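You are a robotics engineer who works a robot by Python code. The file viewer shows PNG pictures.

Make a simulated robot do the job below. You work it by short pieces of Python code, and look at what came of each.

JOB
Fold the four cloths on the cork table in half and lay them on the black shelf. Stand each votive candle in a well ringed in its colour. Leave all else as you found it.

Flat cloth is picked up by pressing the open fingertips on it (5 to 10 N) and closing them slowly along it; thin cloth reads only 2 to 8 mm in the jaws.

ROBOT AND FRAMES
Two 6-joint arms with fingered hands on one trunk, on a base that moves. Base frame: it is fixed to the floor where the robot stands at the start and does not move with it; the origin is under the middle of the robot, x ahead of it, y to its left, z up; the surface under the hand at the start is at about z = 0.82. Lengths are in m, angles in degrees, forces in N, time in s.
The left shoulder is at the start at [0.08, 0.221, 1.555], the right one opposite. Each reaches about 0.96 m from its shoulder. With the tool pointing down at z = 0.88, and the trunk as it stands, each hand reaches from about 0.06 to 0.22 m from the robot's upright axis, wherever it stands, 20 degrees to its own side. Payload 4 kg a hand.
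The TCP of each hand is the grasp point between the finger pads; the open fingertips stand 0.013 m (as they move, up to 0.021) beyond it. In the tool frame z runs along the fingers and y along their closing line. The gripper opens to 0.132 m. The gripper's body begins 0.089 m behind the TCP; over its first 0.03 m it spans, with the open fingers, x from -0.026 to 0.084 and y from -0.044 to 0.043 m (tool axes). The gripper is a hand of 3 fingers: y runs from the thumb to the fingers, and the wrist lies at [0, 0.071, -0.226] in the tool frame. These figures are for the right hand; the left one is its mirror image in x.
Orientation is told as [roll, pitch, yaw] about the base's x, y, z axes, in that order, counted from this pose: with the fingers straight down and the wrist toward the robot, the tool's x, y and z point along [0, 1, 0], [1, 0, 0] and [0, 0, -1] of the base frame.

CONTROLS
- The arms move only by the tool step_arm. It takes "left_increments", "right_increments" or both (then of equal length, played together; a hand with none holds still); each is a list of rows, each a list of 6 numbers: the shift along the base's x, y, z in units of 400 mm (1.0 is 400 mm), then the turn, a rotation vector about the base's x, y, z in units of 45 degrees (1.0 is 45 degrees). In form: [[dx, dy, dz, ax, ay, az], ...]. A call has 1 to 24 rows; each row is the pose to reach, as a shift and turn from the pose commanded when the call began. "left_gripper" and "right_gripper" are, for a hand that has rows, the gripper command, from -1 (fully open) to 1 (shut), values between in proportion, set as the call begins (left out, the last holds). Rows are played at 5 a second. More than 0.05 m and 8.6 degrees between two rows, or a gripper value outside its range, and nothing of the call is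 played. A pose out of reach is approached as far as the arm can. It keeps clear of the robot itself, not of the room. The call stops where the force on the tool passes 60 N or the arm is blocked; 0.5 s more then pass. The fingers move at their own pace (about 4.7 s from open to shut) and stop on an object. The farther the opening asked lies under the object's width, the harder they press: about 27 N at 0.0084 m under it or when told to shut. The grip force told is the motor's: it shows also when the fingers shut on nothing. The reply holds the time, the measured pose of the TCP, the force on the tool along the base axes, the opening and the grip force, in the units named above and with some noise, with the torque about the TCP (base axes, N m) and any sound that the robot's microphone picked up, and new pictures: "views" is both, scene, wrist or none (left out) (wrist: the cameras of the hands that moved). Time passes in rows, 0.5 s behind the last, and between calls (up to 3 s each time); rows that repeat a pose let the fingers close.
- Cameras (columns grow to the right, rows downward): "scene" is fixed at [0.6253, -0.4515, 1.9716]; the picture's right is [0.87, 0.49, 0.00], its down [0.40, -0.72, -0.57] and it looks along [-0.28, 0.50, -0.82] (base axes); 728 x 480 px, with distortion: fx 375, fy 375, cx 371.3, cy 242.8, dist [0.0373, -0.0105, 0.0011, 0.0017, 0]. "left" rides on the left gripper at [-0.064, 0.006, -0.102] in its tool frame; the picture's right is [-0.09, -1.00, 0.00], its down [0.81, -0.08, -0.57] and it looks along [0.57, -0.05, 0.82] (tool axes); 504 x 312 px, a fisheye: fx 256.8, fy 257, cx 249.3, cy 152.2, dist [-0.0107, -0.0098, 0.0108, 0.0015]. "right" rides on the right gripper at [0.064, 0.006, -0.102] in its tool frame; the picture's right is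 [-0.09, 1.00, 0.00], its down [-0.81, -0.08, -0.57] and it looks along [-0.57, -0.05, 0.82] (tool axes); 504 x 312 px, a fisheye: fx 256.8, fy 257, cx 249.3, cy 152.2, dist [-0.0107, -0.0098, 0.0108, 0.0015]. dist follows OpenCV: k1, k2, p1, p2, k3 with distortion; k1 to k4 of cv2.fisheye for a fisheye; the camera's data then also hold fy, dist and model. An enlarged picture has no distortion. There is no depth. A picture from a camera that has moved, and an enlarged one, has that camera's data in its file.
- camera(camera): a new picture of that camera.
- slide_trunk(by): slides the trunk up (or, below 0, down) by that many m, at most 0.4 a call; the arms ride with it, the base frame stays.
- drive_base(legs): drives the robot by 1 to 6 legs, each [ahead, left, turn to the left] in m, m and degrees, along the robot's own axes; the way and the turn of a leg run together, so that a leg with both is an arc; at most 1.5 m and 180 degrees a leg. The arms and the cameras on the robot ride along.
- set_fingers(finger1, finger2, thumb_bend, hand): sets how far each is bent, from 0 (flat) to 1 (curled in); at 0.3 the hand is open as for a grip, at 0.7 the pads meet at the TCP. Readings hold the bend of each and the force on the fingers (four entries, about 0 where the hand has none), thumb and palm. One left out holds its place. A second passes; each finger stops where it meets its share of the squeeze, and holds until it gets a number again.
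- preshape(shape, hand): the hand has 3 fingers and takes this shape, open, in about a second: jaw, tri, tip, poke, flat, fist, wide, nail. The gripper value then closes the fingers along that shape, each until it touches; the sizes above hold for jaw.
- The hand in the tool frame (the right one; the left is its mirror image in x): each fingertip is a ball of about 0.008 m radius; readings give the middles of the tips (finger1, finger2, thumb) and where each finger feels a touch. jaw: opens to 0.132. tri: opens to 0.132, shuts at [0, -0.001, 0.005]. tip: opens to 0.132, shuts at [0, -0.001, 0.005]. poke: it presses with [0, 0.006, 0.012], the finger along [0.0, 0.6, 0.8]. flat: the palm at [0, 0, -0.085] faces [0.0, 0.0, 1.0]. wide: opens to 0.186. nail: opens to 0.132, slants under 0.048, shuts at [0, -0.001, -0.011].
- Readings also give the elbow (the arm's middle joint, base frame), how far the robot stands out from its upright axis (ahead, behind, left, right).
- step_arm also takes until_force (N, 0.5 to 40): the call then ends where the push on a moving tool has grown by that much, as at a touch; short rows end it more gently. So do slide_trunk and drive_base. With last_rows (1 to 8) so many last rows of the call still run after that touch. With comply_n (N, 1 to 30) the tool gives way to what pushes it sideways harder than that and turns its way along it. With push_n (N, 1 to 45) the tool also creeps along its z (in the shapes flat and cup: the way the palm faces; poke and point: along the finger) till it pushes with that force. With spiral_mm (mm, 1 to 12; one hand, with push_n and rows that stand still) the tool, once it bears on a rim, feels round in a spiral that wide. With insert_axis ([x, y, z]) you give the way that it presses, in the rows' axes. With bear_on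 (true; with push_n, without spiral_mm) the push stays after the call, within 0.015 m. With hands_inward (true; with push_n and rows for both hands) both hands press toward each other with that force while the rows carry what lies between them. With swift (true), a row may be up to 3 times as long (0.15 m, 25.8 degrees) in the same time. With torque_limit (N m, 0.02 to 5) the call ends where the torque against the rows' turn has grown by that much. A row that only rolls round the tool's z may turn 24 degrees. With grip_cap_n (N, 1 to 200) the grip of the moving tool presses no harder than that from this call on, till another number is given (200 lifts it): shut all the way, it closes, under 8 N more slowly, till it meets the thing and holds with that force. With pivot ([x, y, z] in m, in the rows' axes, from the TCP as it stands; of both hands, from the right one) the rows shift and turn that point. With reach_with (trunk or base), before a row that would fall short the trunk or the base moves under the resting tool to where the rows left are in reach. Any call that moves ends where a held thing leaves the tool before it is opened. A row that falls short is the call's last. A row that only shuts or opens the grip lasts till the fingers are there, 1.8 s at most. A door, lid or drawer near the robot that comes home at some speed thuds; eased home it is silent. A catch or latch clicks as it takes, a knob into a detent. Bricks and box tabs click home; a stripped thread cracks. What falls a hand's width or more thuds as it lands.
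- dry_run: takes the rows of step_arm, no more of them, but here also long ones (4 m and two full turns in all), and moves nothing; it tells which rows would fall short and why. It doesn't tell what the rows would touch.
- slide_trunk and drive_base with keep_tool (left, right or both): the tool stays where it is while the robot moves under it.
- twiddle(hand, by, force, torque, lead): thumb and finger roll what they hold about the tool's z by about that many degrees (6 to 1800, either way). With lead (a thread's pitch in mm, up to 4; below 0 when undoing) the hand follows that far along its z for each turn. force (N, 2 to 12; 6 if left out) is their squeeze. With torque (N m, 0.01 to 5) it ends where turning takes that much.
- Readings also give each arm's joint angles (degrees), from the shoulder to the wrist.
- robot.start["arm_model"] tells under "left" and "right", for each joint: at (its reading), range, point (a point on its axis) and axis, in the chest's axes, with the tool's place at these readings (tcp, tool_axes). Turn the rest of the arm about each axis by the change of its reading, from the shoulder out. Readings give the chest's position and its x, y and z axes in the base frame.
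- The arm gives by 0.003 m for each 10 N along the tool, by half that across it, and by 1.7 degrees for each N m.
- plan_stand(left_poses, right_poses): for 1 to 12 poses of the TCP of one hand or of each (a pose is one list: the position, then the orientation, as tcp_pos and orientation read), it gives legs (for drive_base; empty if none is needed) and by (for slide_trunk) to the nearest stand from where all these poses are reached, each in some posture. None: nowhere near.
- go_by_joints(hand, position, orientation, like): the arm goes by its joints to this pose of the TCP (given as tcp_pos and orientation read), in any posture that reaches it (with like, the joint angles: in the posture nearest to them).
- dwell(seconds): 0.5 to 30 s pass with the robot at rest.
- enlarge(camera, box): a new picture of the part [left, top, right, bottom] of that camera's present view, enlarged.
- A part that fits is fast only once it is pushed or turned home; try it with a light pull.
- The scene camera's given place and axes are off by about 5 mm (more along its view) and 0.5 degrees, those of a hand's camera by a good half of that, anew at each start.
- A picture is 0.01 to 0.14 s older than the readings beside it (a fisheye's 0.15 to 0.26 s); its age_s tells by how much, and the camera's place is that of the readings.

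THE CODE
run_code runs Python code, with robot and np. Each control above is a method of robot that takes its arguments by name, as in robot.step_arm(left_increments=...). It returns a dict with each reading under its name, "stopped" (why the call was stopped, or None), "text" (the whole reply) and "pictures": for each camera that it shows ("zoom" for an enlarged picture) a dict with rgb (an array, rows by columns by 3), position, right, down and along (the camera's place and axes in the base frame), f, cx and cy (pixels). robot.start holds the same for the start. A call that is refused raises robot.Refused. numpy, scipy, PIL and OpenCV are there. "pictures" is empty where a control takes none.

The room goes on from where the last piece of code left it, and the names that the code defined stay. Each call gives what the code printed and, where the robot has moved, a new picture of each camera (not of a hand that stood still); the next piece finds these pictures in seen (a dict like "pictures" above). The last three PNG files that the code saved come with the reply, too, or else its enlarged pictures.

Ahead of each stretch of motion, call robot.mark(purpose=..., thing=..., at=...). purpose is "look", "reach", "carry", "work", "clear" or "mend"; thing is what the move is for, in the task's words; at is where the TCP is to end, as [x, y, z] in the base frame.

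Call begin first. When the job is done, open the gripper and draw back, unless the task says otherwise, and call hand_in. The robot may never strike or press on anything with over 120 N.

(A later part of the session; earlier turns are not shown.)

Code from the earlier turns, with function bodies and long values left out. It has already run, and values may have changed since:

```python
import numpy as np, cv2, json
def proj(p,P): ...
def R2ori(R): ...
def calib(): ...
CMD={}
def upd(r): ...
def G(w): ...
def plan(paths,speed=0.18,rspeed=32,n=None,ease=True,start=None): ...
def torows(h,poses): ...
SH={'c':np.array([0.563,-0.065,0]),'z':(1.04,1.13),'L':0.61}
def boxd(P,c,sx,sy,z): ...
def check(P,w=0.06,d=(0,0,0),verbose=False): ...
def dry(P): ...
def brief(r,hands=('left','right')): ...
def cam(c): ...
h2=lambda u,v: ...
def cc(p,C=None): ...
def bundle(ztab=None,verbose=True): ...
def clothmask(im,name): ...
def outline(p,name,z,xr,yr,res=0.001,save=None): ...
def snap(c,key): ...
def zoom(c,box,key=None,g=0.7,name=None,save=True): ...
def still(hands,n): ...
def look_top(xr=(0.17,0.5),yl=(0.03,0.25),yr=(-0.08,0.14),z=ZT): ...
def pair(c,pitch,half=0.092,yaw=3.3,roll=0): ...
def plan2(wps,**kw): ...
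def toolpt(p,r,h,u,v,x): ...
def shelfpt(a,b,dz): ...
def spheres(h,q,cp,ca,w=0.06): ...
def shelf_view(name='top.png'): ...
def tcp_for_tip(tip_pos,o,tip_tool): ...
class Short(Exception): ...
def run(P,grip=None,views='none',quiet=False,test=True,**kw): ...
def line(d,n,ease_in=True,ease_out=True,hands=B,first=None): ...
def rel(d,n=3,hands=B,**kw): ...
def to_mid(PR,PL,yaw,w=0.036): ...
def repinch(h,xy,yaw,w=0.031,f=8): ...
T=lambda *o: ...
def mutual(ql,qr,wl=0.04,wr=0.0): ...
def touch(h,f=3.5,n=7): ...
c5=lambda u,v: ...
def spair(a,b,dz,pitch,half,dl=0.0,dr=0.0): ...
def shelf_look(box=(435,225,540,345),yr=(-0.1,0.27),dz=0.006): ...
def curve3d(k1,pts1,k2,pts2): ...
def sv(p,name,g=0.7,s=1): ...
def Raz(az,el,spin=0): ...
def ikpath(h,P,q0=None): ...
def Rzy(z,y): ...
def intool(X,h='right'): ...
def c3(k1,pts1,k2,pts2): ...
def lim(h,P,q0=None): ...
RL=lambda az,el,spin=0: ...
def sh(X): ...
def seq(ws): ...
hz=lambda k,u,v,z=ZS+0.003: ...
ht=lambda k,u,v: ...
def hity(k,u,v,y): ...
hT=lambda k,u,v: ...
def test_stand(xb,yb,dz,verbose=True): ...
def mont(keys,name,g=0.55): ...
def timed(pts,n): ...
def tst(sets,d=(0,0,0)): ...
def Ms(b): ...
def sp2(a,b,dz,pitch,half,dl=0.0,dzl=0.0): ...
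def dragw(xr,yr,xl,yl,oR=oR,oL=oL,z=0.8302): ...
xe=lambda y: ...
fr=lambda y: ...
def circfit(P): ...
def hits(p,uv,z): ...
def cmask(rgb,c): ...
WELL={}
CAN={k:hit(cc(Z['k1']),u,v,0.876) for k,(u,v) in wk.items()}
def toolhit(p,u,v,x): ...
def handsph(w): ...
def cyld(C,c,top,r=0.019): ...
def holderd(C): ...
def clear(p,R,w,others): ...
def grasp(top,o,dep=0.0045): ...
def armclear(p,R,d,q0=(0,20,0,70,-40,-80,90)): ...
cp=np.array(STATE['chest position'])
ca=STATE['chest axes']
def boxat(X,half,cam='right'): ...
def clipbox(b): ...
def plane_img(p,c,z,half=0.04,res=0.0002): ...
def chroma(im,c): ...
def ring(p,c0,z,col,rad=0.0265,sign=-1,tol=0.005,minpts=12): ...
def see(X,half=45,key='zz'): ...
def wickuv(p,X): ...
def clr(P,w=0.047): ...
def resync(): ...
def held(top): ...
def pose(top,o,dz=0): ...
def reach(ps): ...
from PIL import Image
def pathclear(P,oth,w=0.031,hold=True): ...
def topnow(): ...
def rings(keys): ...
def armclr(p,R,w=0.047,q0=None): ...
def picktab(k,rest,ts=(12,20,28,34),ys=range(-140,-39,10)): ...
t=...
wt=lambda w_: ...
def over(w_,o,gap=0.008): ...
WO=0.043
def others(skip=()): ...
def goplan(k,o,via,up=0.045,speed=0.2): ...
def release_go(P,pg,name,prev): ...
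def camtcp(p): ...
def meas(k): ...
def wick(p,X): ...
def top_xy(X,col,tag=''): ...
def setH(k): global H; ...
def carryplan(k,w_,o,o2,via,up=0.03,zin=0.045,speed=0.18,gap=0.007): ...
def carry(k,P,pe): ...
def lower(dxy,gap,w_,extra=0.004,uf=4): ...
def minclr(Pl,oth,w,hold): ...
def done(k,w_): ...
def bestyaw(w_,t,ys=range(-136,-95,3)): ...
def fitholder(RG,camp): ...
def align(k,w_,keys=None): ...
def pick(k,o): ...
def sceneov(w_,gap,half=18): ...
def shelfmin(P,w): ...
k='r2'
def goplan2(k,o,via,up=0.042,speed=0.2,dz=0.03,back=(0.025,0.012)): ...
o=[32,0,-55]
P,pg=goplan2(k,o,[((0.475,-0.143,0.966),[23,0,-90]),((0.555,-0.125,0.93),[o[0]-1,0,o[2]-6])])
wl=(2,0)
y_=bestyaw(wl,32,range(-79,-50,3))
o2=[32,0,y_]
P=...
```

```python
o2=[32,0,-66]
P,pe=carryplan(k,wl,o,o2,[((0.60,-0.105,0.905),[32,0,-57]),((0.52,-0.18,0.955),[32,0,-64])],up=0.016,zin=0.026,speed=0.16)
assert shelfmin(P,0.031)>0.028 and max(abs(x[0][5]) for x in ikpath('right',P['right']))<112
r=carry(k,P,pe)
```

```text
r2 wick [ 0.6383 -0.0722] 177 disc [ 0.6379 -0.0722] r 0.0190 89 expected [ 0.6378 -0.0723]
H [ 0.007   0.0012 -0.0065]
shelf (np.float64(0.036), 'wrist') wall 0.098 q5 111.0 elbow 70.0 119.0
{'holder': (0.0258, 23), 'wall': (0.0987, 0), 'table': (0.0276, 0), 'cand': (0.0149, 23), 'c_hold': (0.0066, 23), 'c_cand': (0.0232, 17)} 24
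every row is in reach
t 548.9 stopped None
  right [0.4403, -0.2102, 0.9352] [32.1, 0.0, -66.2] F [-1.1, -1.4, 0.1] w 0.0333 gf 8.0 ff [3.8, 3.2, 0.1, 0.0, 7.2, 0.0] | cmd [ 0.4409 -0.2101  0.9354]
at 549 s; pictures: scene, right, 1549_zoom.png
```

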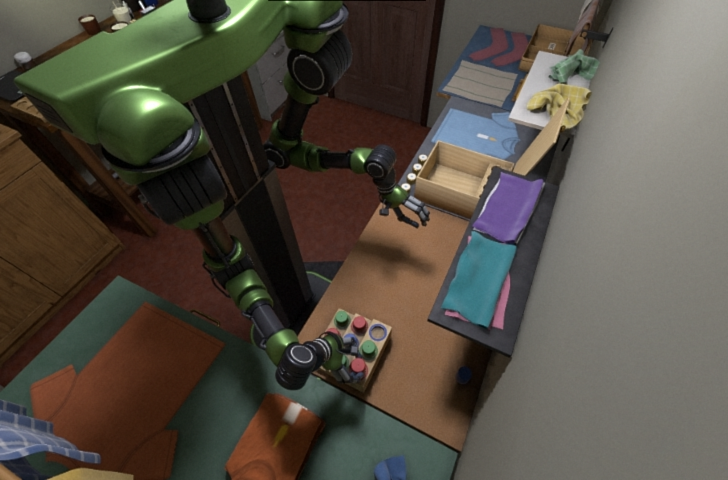

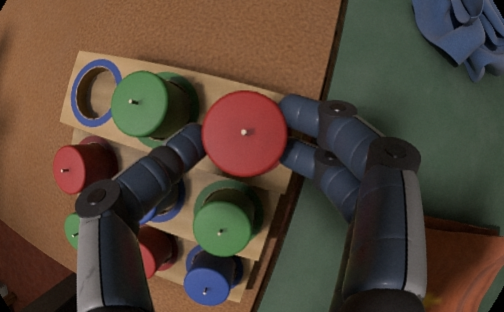

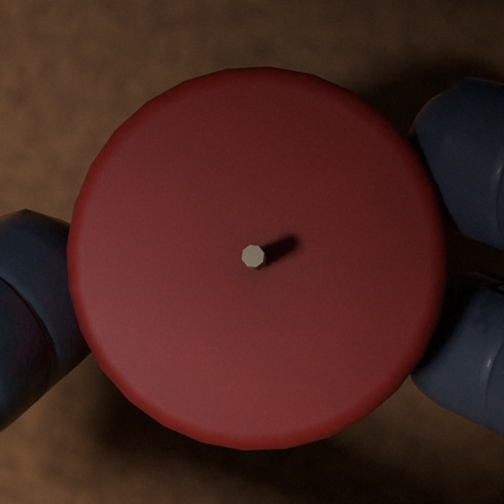

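```python
dxy,gap=align(k,wl,keys=[j for j in WELL if j!=wl]); sceneov(wl,gap)
```

```text
age 0.236
(0, 0) b [-0.3 -0.1] r 27.0 43 
(0, 1) r [-0.3  0.2] r 27.2 30 
(0, 2) g [-0.  -1.5] r 26.7 22 unused
(1, 0) g [-0.2 -0. ] r 27.0 63 
(1, 1) b [-0.1  0.1] r 27.0 33 
(1, 2) r [ 0.1 -0.4] r 26.7 37 
(2, 1) g [0.2 0.2] r 26.9 40 
(2, 2) b [-0.2 -0.4] r 26.7 74 
holder fit dxy [-0.1 -0.1] rot -0.07 dz 0.1 rms 0.19
r2 wick [ 0.4443 -0.2098] 176 disc [ 0.4438 -0.2098] r 0.0190 77 expected [ 0.4437 -0.2096]
correction mm [-0.6 -0.3] by the map [-0.4 -0.1] gap 0.0073
scene ring [ 0.4428 -0.2102] 0.026997677038346456 46
at 549 s; pictures: ov.png
```

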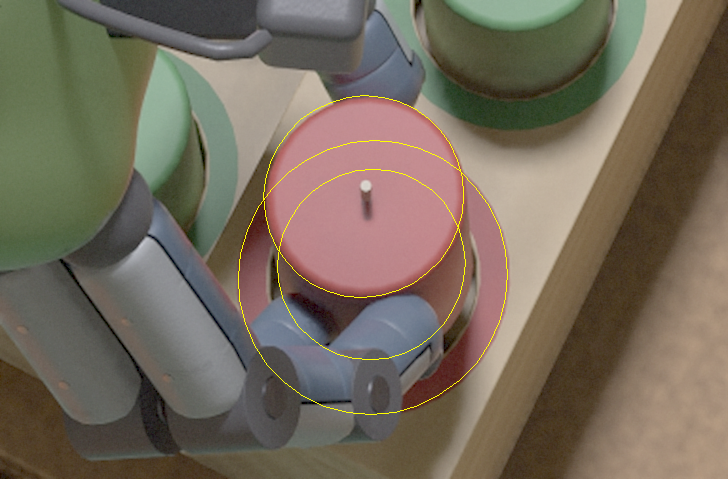

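```python
r,dep=lower(np.array([-0.0005,-0.0003]),gap,wl)
ps=zoom('scene',[325,325,395,390],'zs',g=0.55)
```

```text
t 550.8 stopped stopped in row 6 (right hand): the force on the tool changed by as much as was asked; the commanded pose now lies on the row's line, as far along as the tool got
  right [0.4399, -0.2109, 0.9162] [32.0, 0.0, -66.2] F [-1.1, -0.9, 1.2] w 0.0337 gf 8.0 ff [4.3, 3.3, 0.0, 0.0, 7.8, 0.0] | cmd [ 0.4399 -0.2109  0.9162]
depth in well 0.0124
at 551 s; pictures: scene, right, zs.png
```

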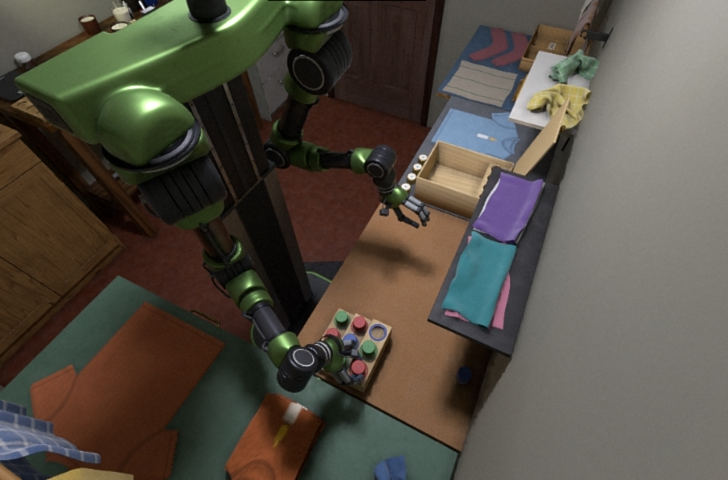

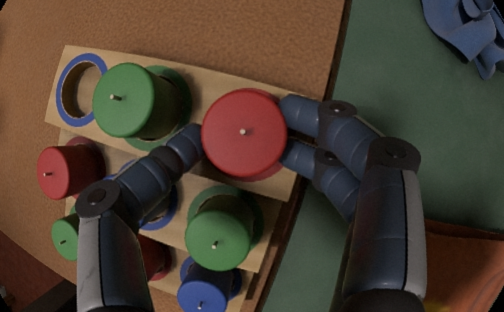

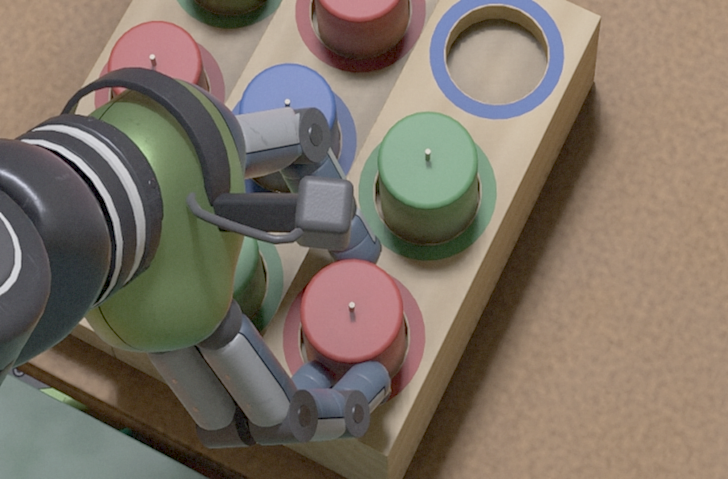

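```python
done('r2',(2,0))
k='b1'
for o in ([34,0,-55],[34,0,-48],[37,0,-52],[40,0,-55]):
    P,pg=goplan2(k,o,[((0.485,-0.20,0.966),[32,0,-66]),((0.61,-0.135,0.925),[o[0],0,o[2]-3])],up=0.044,back=(0.028,0.008))
    print(o,minclr(P['right'],others([k,(2,0)]),WO,False),np.round(armclr(*grasp(CAN[k],o))[:2],3),round(clear(*grasp(CAN[k],o),WO,others([k]))['wall'],3),robot.dry_run(right_increments=torows('right',P['right']))['text'][:100].split('\n')[0],reach([pose(CAN[k],o),pose(wt((2,2)),[o[0],0,-120])]))
```

```text
shelf (np.float64(0.033), 'j7') wall 0.029 q5 111.0 elbow 55.0 119.0
{'holder': (0.078, 0), 'wall': (0.0295, 6), 'table': (0.0511, 6), 'cand': (0.0056, 6)} 7
[34, 0, -55] [  7   7   9  10  17  30  31  35  40  49  56  65  72  82  84  83  86  90  98 107 115 124 129 134] [0.035 0.027] 0.029 every row is in reach ['every row is in reach', 'every row is in reach']
shelf (np.float64(0.039), 'j7') wall 0.026 q5 111.0 elbow 49.0 119.0
{'holder': (0.0767, 0), 'wall': (0.0254, 6), 'table': (0.0511, 6), 'cand': (0.0056, 6)} 7
[34, 0, -48] [  7   7   9  10  17  30  31  35  40  49  55  64  69  78  88  92  96 101 109 118 125 133 137 141] [0.044 0.025] 0.024 every row is in reach ['every row is in reach', 'every row is in reach']
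shelf (np.float64(0.043), 'j7') wall 0.029 q5 111.0 elbow 53.0 119.0
{'holder': (0.0775, 0), 'wall': (0.0287, 6), 'table': (0.0501, 6), 'cand': (0.0048, 6)} 7
[37, 0, -52] [  7   7   9  10  17  30  31  35  40  49  56  64  69  79  83  81  85  89  97 106 114 122 127 132] [0.047 0.026] 0.028 every row is in reach ['every row is in reach', 'every row is in reach']
shelf (np.float64(0.045), 'wrist') wall 0.03 q5 111.0 elbow 57.0 119.0
{'holder': (0.0782, 0), 'wall': (0.0301, 6), 'table': (0.0491, 6), 'cand': (0.0042, 6)} 7
[40, 0, -55] [  7   7   9  10  17  30  31  35  40  49  56  64  69  78  73  72  75  79  87  96 104 113 118 123] [0.051 0.028] 0.029 every row is in reach ['every row is in reach', 'every row is in reach']
at 551 s; pictures: scene
```

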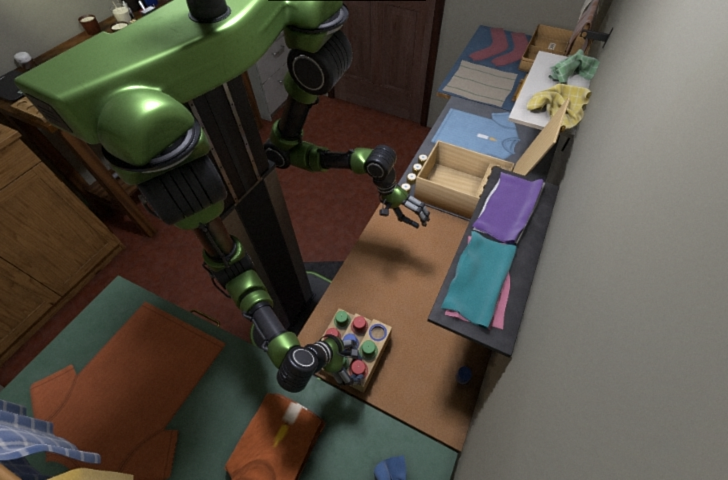

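```python
pl=snap('left','l'); sv(pl,'l.png',0.55,2); ps=zoom('scene',[420,300,540,420],'zs',g=0.45)
print(proj(cc(pl),np.array([[0.76,-0.06,1.10],[0.76,-0.06,1.0],[0.706,-0.062,0.87],[0.56,-0.07,1.10]]))*2)
```

```text
[[ 163.816  -295.8408]
 [ 296.2184 -285.0709]
 [ 476.6537 -278.5143]
 [ 175.9242 -567.3312]]
at 551 s; pictures: l.png, zs.png
```

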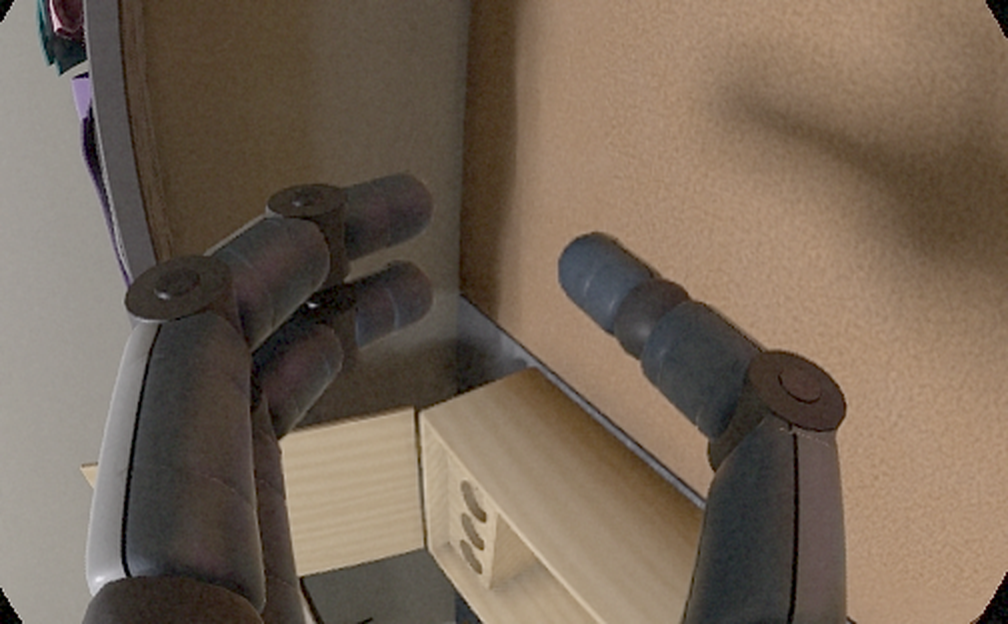

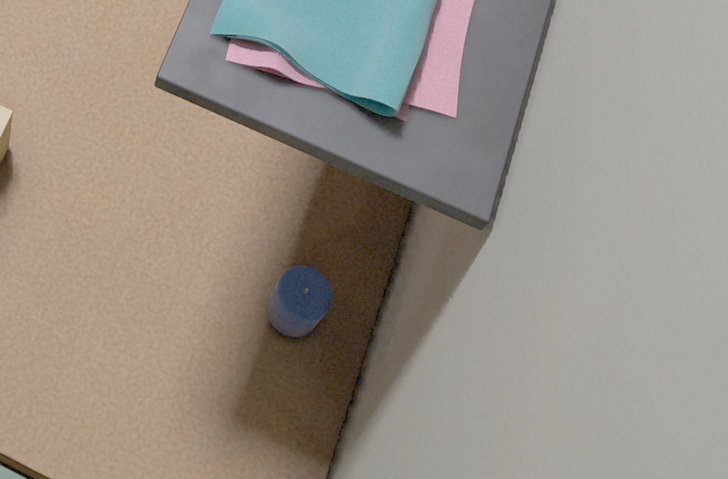

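```python
o=[35,0,-54]
P,pg=goplan2(k,o,[((0.485,-0.20,0.966),[32,0,-66]),((0.61,-0.135,0.925),[o[0],0,o[2]-3])],up=0.044,back=(0.028,0.008),speed=0.17,dz=0.031); assert shelfmin(P,WO)>0.03
r=release_go(P,pg,'blue','red')
```

```text
shelf (np.float64(0.036), 'j7') wall 0.029 q5 110.0 elbow 54.0 118.0
{'holder': (0.0687, 0), 'wall': (0.0293, 8), 'table': (0.0517, 8), 'cand': (0.006, 8)} 9
t 552.3 stopped None
  right [0.4402, -0.2112, 0.9166] [32.1, 0.0, -66.2] F [-1.0, -1.2, 0.4] w 0.0428 gf 0.0 ff [0.1, 0.0, 0.0, 0.0, 0.1, 0.0] | cmd [ 0.4399 -0.2109  0.9162]
t 555.9 stopped None
  right [0.7022, -0.0624, 0.8921] [34.9, -0.3, -54.3] F [-1.5, -1.2, -0.1] w 0.0439 gf 0.1 ff [0.1, 0.0, 0.0, 0.0, 0.0, 0.0] | cmd [ 0.7019 -0.0621  0.8917]
at 556 s; pictures: scene, right
```

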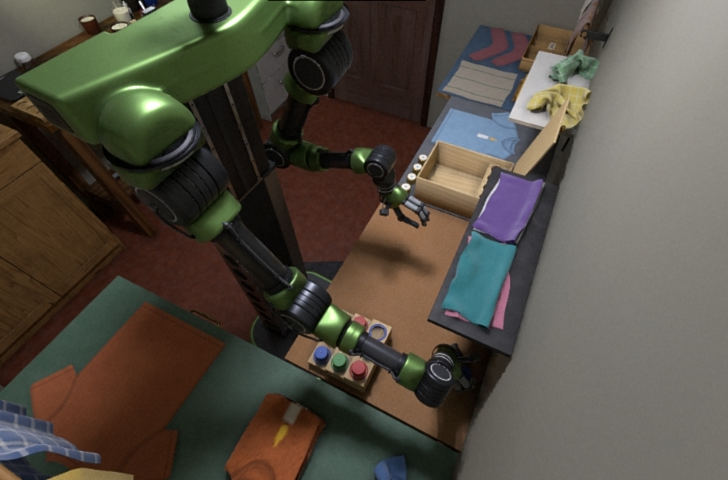

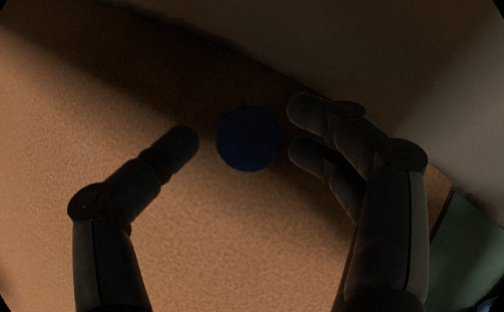

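```python
r=pick(k,o)
```

```text
b1 wick [ 0.7047 -0.0627] 202 disc [ 0.7048 -0.0623] r 0.0188 90 expected [ 0.7047 -0.0616]
shift [ -0.7  -1.1 -32. ]
t 557.2 stopped None
  right [0.7002, -0.0634, 0.8598] [35.0, -0.2, -53.8] F [-1.7, -0.9, 0.9] w 0.0439 gf 0.1 ff [0.0, 0.0, 0.1, 0.0, 0.0, 0.0] | cmd [ 0.7012 -0.0632  0.8597]
t 558.6 stopped None
  right [0.7001, -0.0635, 0.8595] [34.9, -0.2, -53.8] F [-1.7, -0.8, 1.0] w 0.0332 gf 7.1 ff [3.4, 2.7, 0.0, 0.1, 6.2, 0.0] | cmd [ 0.7012 -0.0632  0.8597]
at 559 s; pictures: scene, right, 1601_zoom.png
```

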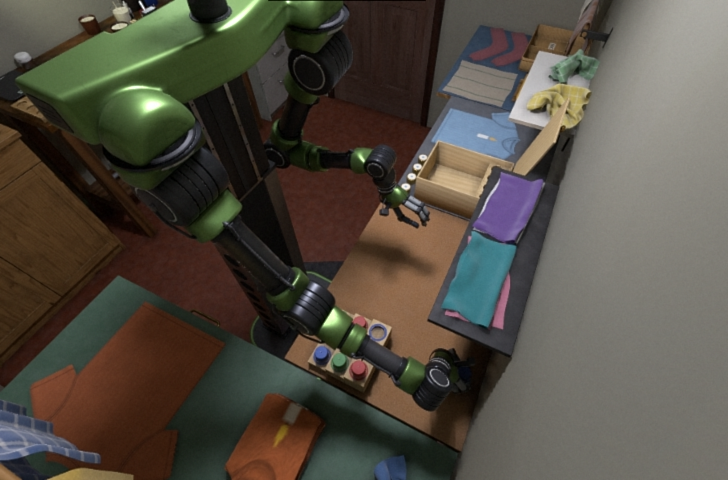

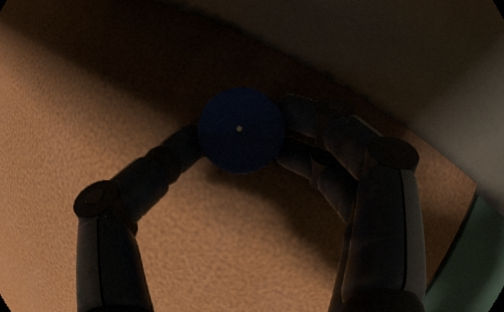

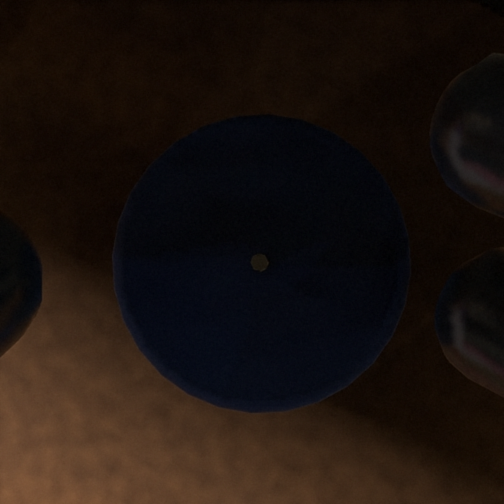

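```python
wl=(2,2); setH(k); y_=bestyaw(wl,35,range(-133,-80,4)); o2=[35,0,-118]
P,pe=carryplan(k,wl,o,o2,[((0.64,-0.095,0.885),[35,0,-57]),((0.555,-0.105,0.925),[35,0,-78]),((0.49,-0.088,0.958),[35,0,-104])],up=0.014,zin=0.026,speed=0.16)
for (p_,R_),x in zip(P['right'],ikpath('right',P['right'])): print(p_.round(3),R2ori(R_).round(0),x[0].round(0),round(min(boxd(c,SH['c'],0.21,SH['L'],SH['z'])-r_ for c,r_,nm in spheres('right',x[0],cp,ca,0.031)),3))
```

```text
b1 wick [ 0.7034 -0.0609] 210 disc [ 0.7035 -0.0604] r 0.0189 67 expected [ 0.7033 -0.0623]
H [ 0.0094 -0.0002 -0.0069]
[(-133, np.float64(3.9)), (-129, np.float64(4.8)), (-125, np.float64(4.8)), (-121, np.float64(4.8)), (-117, np.float64(4.8)), (-113, np.float64(3.5)), (-109, np.float64(1.4)), (-105, np.float64(-0.4)), (-101, np.float64(-1.8)), (-97, np.float64(-2.9)), (-93, np.float64(-3.5)), (-89, np.float64(-3.7)), (-85, np.float64(-3.5)), (-81, np.float64(-4.1))]
b1 wick [ 0.7034 -0.0609] 207 disc [ 0.7035 -0.0604] r 0.0189 67 expected [ 0.7033 -0.0623]
H [ 0.0094 -0.0002 -0.0069]
shelf (np.float64(0.038), 'wrist') wall 0.033 q5 89.0 elbow 49.0 124.0
{'holder': (0.0235, 29), 'wall': (0.0327, 0), 'table': (0.0257, 0), 'cand': (0.015, 29), 'c_hold': (0.0065, 29), 'c_cand': (0.0239, 25)} 30
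every row is in reach
[ 0.701 -0.063  0.872] [ 35.   0. -54.] [ -2.  30.   0.  49.  51. -83.  35.] 0.038
[ 0.693 -0.068  0.878] [ 35.   0. -54.] [ -1.  27.   0.  54.  51. -85.  37.] 0.042
[ 0.662 -0.087  0.882] [ 35.   0. -56.] [  0.  20.   0.  66.  50. -88.  40.] 0.056
[ 0.631 -0.097  0.888] [ 35.   0. -58.] [  1.  14.   0.  76.  50. -89.  44.] 0.058
[ 0.604 -0.101  0.899] [ 35.   0. -63.] [  1.   8.   0.  86.  50. -87.  50.] 0.057
[ 0.577 -0.104  0.913] [ 35.   0. -71.] [ -0.   2.   0.  96.  48. -83.  59.] 0.048
[ 0.554 -0.105  0.925] [ 35.   0. -78.] [ -2.  -4.   0. 104.  45. -78.  67.] 0.04
[ 0.537 -0.103  0.936] [ 35.   0. -85.] [ -5.  -7.   0. 109.  42. -73.  75.] 0.039
[ 0.522 -0.098  0.946] [ 35.   0. -91.] [ -9. -10.   0. 113.  36. -68.  85.] 0.042
[ 0.508 -0.092  0.954] [ 35.   0. -98.] [-14. -12.   0. 117.  29. -63.  95.] 0.05
[ 0.49  -0.088  0.958] [  35.    0. -104.] [-18. -14.   0. 119.  21. -59. 106.] 0.065
[ 0.46  -0.086  0.959] [  35.    0. -112.] [-25. -18.   0. 122.   8. -55. 123.] 0.094
[ 0.435 -0.084  0.96 ] [  35.    0. -118.] [-31. -20.   0. 124.  -3. -54. 136.] 0.118
[ 0.434 -0.084  0.944] [  35.    0. -118.] [-31. -21.   0. 122.  -3. -51. 137.] 0.121
[ 0.434 -0.084  0.934] [  35.    0. -118.] [-31. -21.   0. 120.  -4. -49. 137.] 0.124
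at 559 s; pictures: scene, 1610_zoom.png, 1613_zoom.png
```

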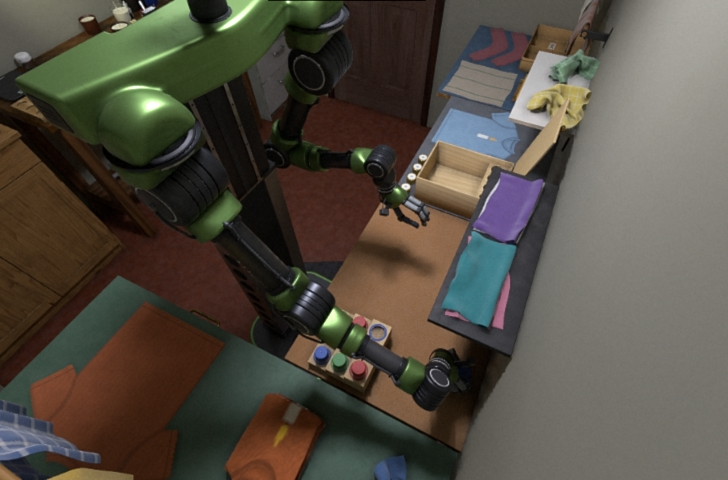

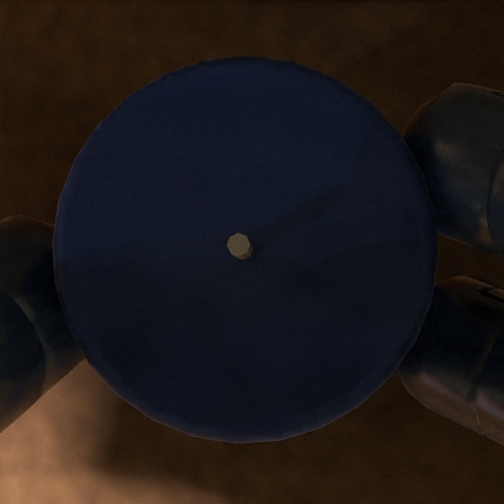

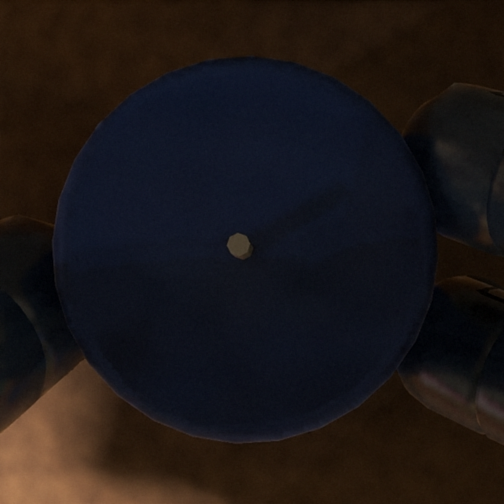

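```python
r=carry(k,P,pe)
```

```text
t 562.2 stopped None
  right [0.4336, -0.0852, 0.9347] [35.1, -0.1, -118.1] F [-1.6, -1.1, 0.4] w 0.032 gf 8.1 ff [4.0, 2.8, 0.0, 0.0, 6.9, 0.1] | cmd [ 0.4345 -0.0841  0.9335]
at 562 s; pictures: scene, right
```

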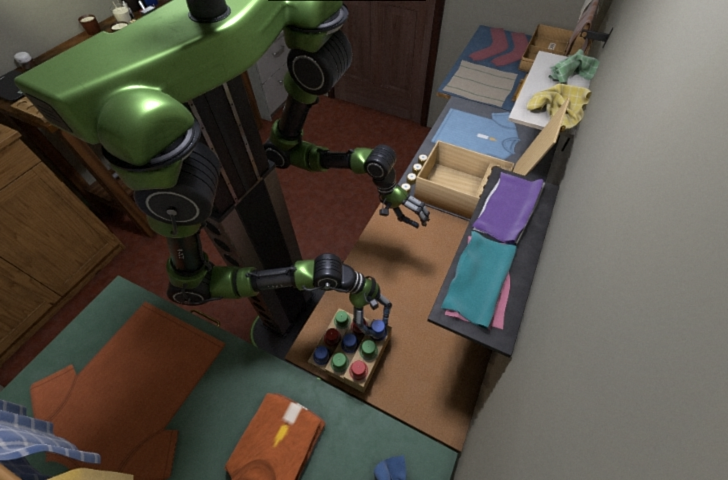

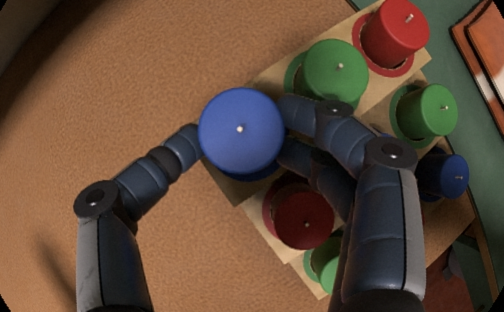

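```python
dxy,gap=align(k,wl,keys=[j for j in WELL if j!=wl]); sceneov(wl,gap)
```

```text
age 0.229
(0, 0) b [-1.1 -0.2] r 26.7 29 
(0, 1) r [1.3 1.3] r 26.6 23 unused
(0, 2) g [-2.  0.] r 26.9 28 
(1, 0) g [-1.   0.2] r 26.8 54 
(1, 1) b [1.3 0.4] r 26.2 18 unused
(1, 2) r [-1.3 -0.1] r 27.0 40 
(2, 0) r [-0.6  0.5] r 26.8 55 
(2, 1) g [-0.9  0.3] r 26.9 28 
holder fit dxy [-1.1  0.3] rot 0.24 dz 0.3 rms 0.18
b1 wick [ 0.4368 -0.0864] 169 disc [ 0.4374 -0.0864] r 0.0189 49 expected [ 0.4374 -0.0863]
correction mm [-1.6  1.5] by the map [-0.2  1. ] gap 0.0084
scene ring [ 0.436  -0.0858] 0.02695238187399427 52
at 562 s; pictures: ov.png
```

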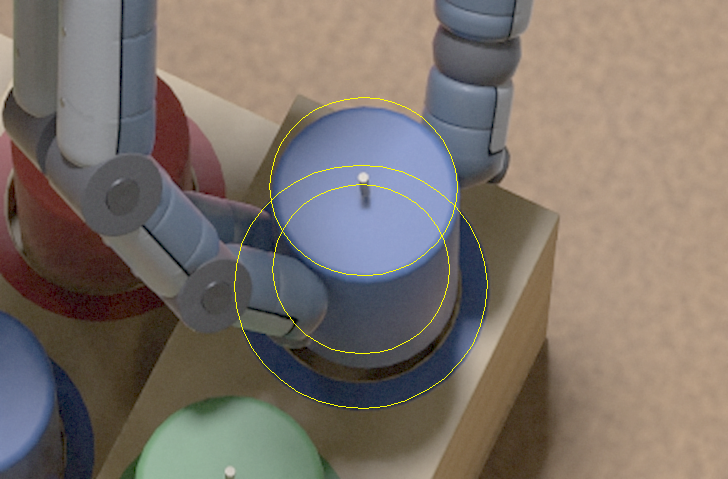

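```python
r,dep=lower(np.array([-0.0017,0.0010]),gap,wl)
ps=zoom('scene',[345,305,405,360],'zs',g=0.55)
```

```text
t 564.2 stopped stopped in row 6 (right hand): the force on the tool changed by as much as was asked; the commanded pose now lies on the row's line, as far along as the tool got
  right [0.4328, -0.0844, 0.9152] [35.1, -0.1, -118.0] F [-1.8, -0.6, 1.2] w 0.0323 gf 7.6 ff [4.2, 3.6, 0.1, 0.0, 7.9, 0.0] | cmd [ 0.4328 -0.0844  0.9152]
depth in well 0.0116
at 564 s; pictures: scene, right, zs.png
```

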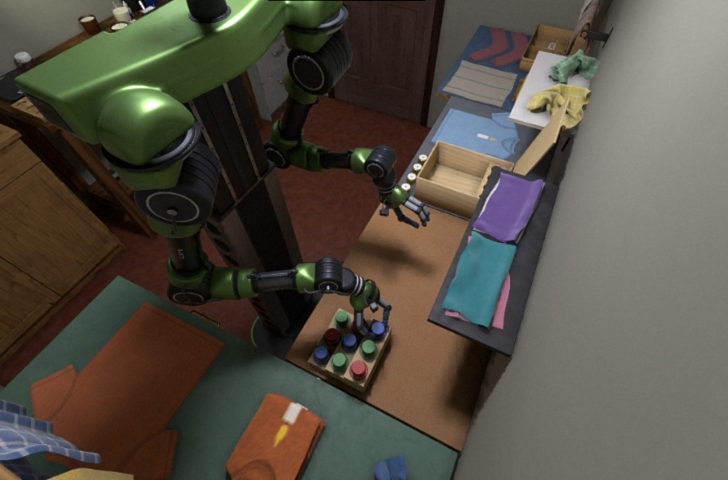

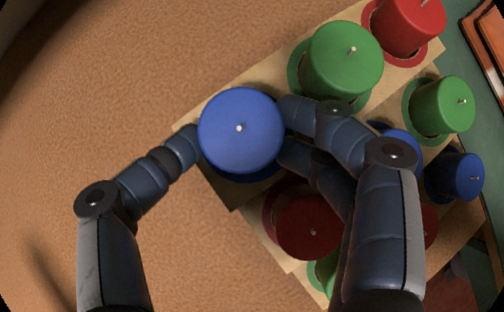

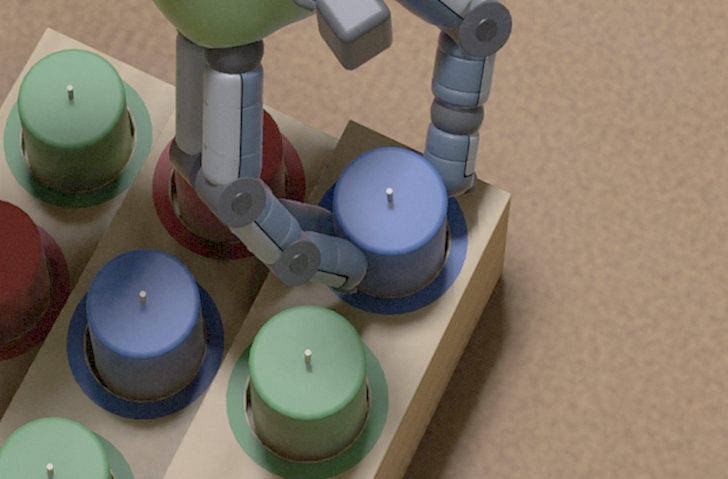

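```python
done('b1',(2,2))
pc,Rc=CMD['right']; pl,Rl=CMD['left']; pend=np.array([0.37,-0.045,1.06])
P1=plan({'right':[(pc+[0,0,0.02],Rc),(pc+[0,0,0.055],Rc)]},speed=0.14)
print(minclr([CMD['right']]+P1['right'],others([(2,2)]),0.042,False))
st={'right':P1['right'][-1],'left':CMD['left']}
P2=plan({'right':[(pc+[-0.025,0.015,0.10],Rc),(pend,Rc)],'left':[(pl+[-0.015,0,0.008],Rl),(pl+[-0.035,0,0.02],Rl)]},speed=0.1,start=st)
print(minclr(P2['right'],others(),0.11,False),len(P2['right']))
t=robot.dry_run(right_increments=torows('right',P1['right']+P2['right']),left_increments=torows('left',[CMD['left']]*len(P1['right'])+P2['left']))['text']; print(t[:200]); assert 'every row is in reach' in t
robot.mark(purpose='clear',thing='blue votive candle',at=pend.tolist())
run(still(['right'],1),grip=G(0.042)); run(P1); r=run(P2,grip=G(0.10),grip_cap_n=200)
```

```text
[ 6  7 12 20 27 33 36 39]
[ 50  57  67  76  86  95 102 108 115 122 127 132 135 137] 8
left hand would fall short: row 12 (row 12: joint 3 at its end (1 is at the shoulder); short by 0.004 m and 0.0 degrees; the last pose is in reach with the trunk moved by 0.05 m; with reach_with the r
Traceback (most recent call last):
  File "code310", line 8, in <module>
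    t=robot.dry_run(right_increments=torows('right',P1['right']+P2['right']),left_increments=torows('left',[CMD['left']]*len(P1['right'])+P2['left']))['text']; print(t[:200]); assert 'every row is in reach' in t
                                                                                                                                                                                       ^^^^^^^^^^^^^^^^^^^^^^^^^^^^
AssertionError
at 564 s; pictures: scene
```

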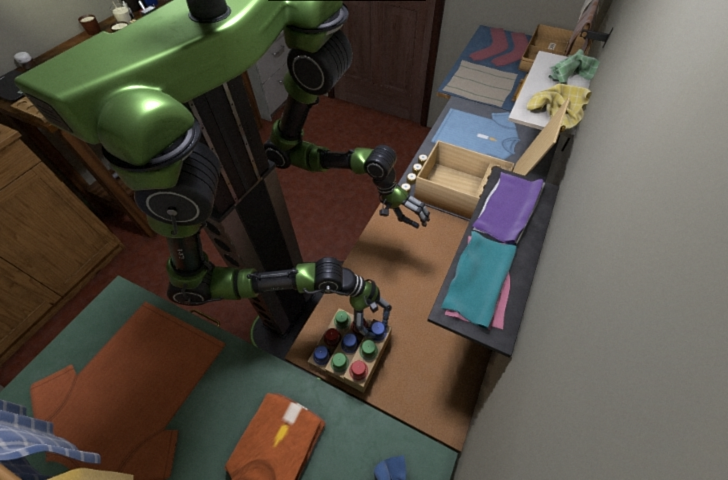

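```python
pend=np.array([0.39,-0.045,1.045])
P2=plan({'right':[(pc+[-0.018,0.015,0.092],Rc),(pend,Rc)]},speed=0.09,start=st); P2['left']=[CMD['left']]*len(P2['right'])
t=robot.dry_run(right_increments=torows('right',P1['right']+P2['right']),left_increments=torows('left',[CMD['left']]*len(P1['right'])+P2['left']))['text']; print(t[:200]); assert 'every row is in reach' in t
robot.mark(purpose='clear',thing='blue votive candle',at=pend.tolist())
run(still(['right'],1),grip=G(0.042)); run(P1); r=run(P2,grip=G(0.10),grip_cap_n=200)
```

```text
every row is in reach
left fingertips at the last pose, as now bent (base frame): [[0.416, 0.237, 1.043], [0.415, 0.261, 1.042], [0.389, 0.249, 1.005]]
right fingertips at the last pose, as now bent (
t 565.8 stopped None
  right [0.4325, -0.0835, 0.915] [35.1, -0.1, -118.0] F [-2.1, -1.3, 0.2] w 0.0408 gf 0.1 ff [0.0, 0.0, 0.1, 0.1, 0.0, 0.0] | cmd [ 0.4328 -0.0844  0.9152]
t 567.0 stopped None
  right [0.4319, -0.0835, 0.9698] [35.1, 0.0, -118.0] F [-1.7, -1.5, -0.4] w 0.0408 gf 0.0 ff [0.0, 0.1, 0.1, 0.1, 0.0, 0.0] | cmd [ 0.4328 -0.0844  0.9702]
t 570.0 stopped None
  right [0.3899, -0.0438, 1.0448] [35.1, 0.0, -118.1] F [-1.6, -1.4, 0.2] w 0.0989 gf 0.0 ff [0.0, 0.0, 0.0, 0.0, 0.0, 0.0] | cmd [ 0.39  -0.045  1.045]
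  left [0.3987, 0.2489, 1.026] [0.1, -55.0, -0.1] F [-1.0, 0.5, -1.1] w 0.1001 gf 0.1 ff [0.0, 0.0, 0.0, 0.0, 0.0, 0.0] | cmd [0.4004 0.2513 1.0199]
at 570 s; pictures: scene, right, left
```

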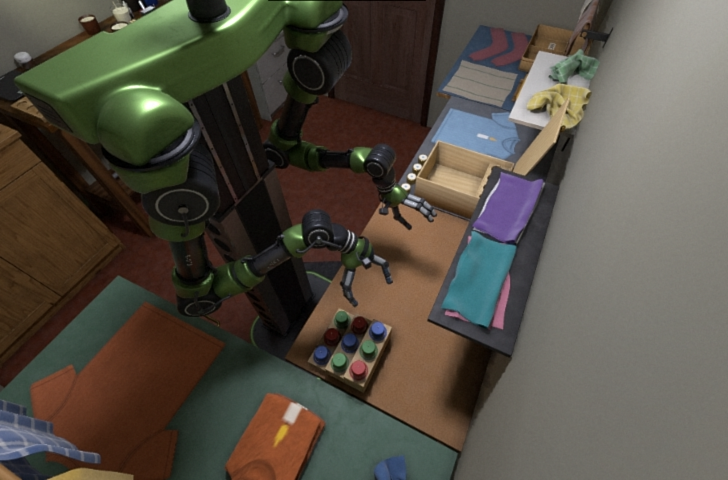

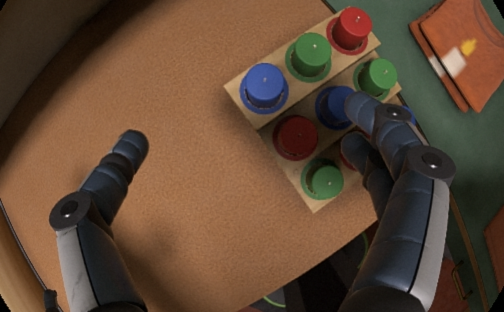

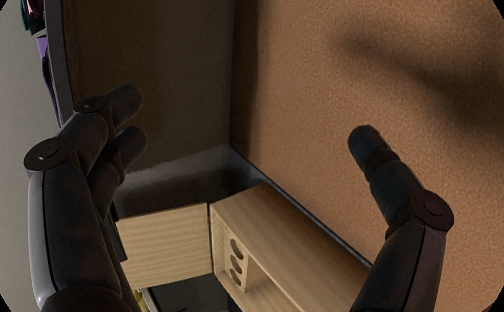

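```python
zoom('scene',[300,303,400,395],'f1',g=0.55); zoom('scene',[415,155,565,365],'f2',g=0.6)
a=robot.start['pictures']['scene']['rgb']; b=snap('scene','t')['rgb']
Image.fromarray(np.vstack([((a/255.)**0.7*255).astype(np.uint8),((b/255.)**0.7*255).astype(np.uint8)])).resize((1092,1440),Image.LANCZOS).save('f3.png')
```

```text
at 570 s; pictures: f1.png, f2.png, f3.png
```

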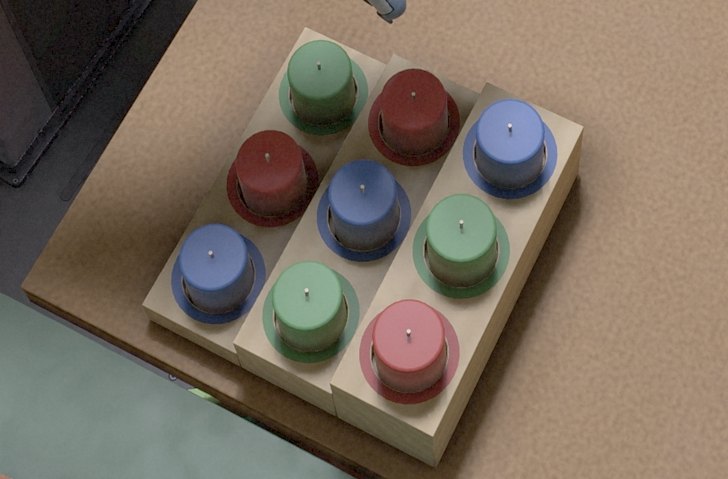

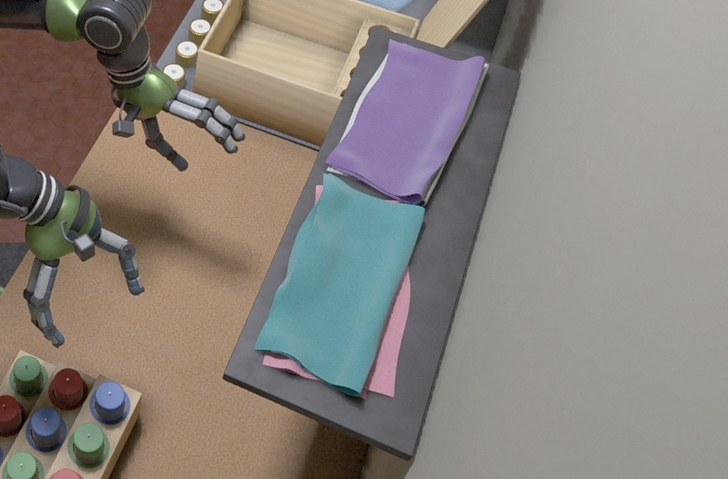

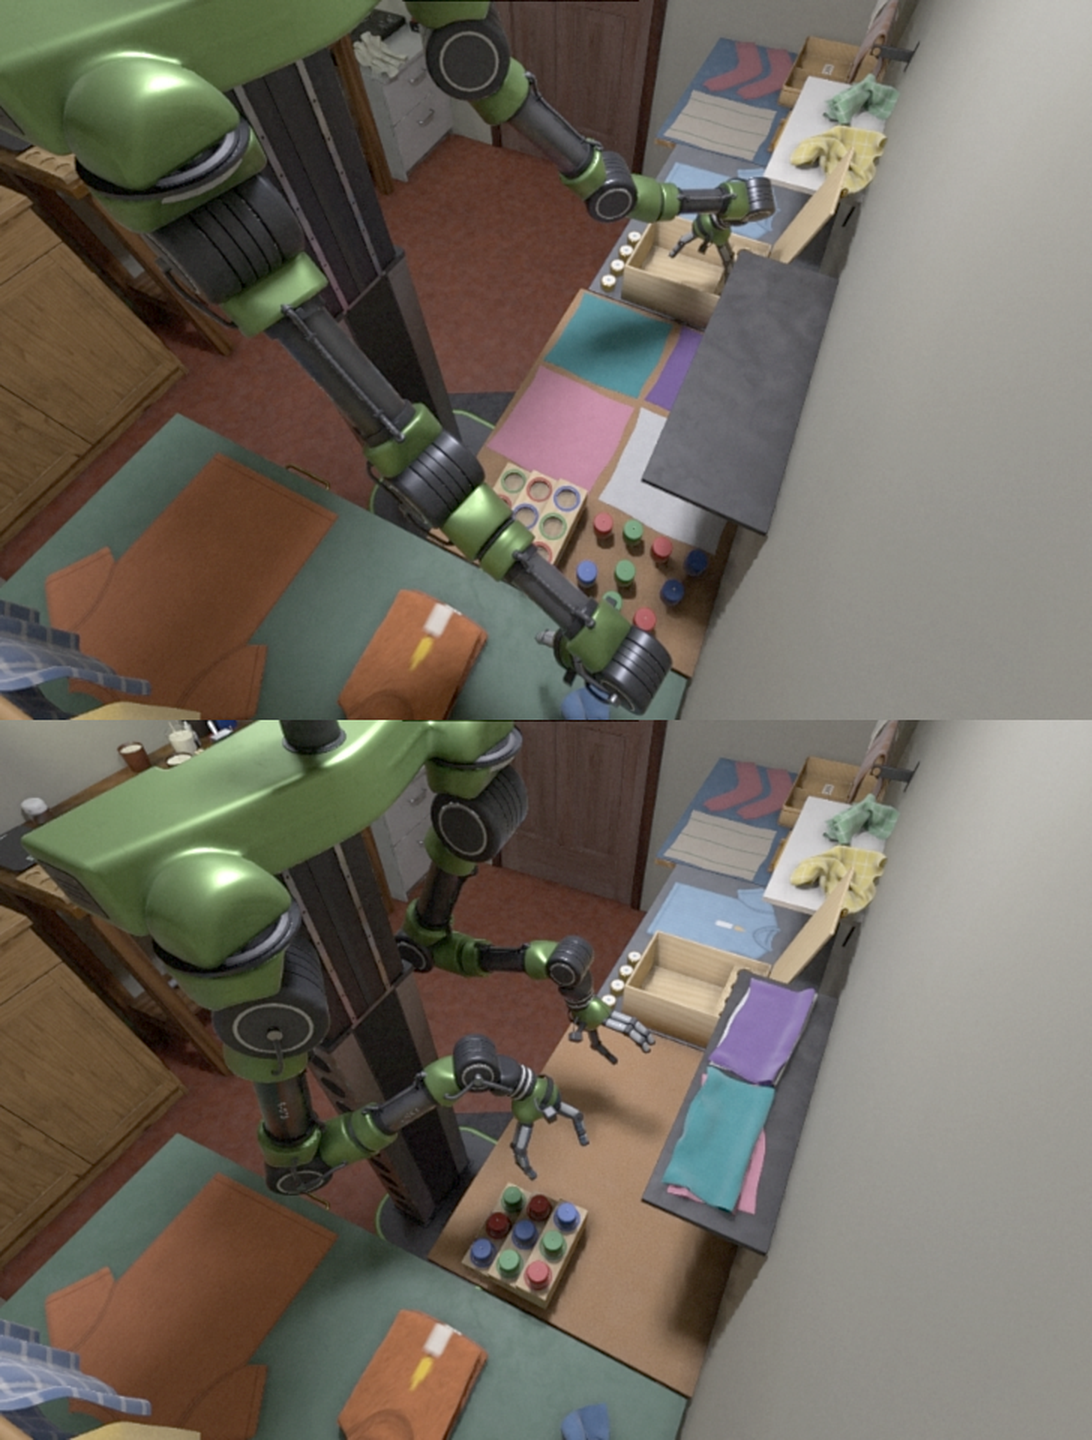

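Request:
hand_in()

```text
Handed in.
```

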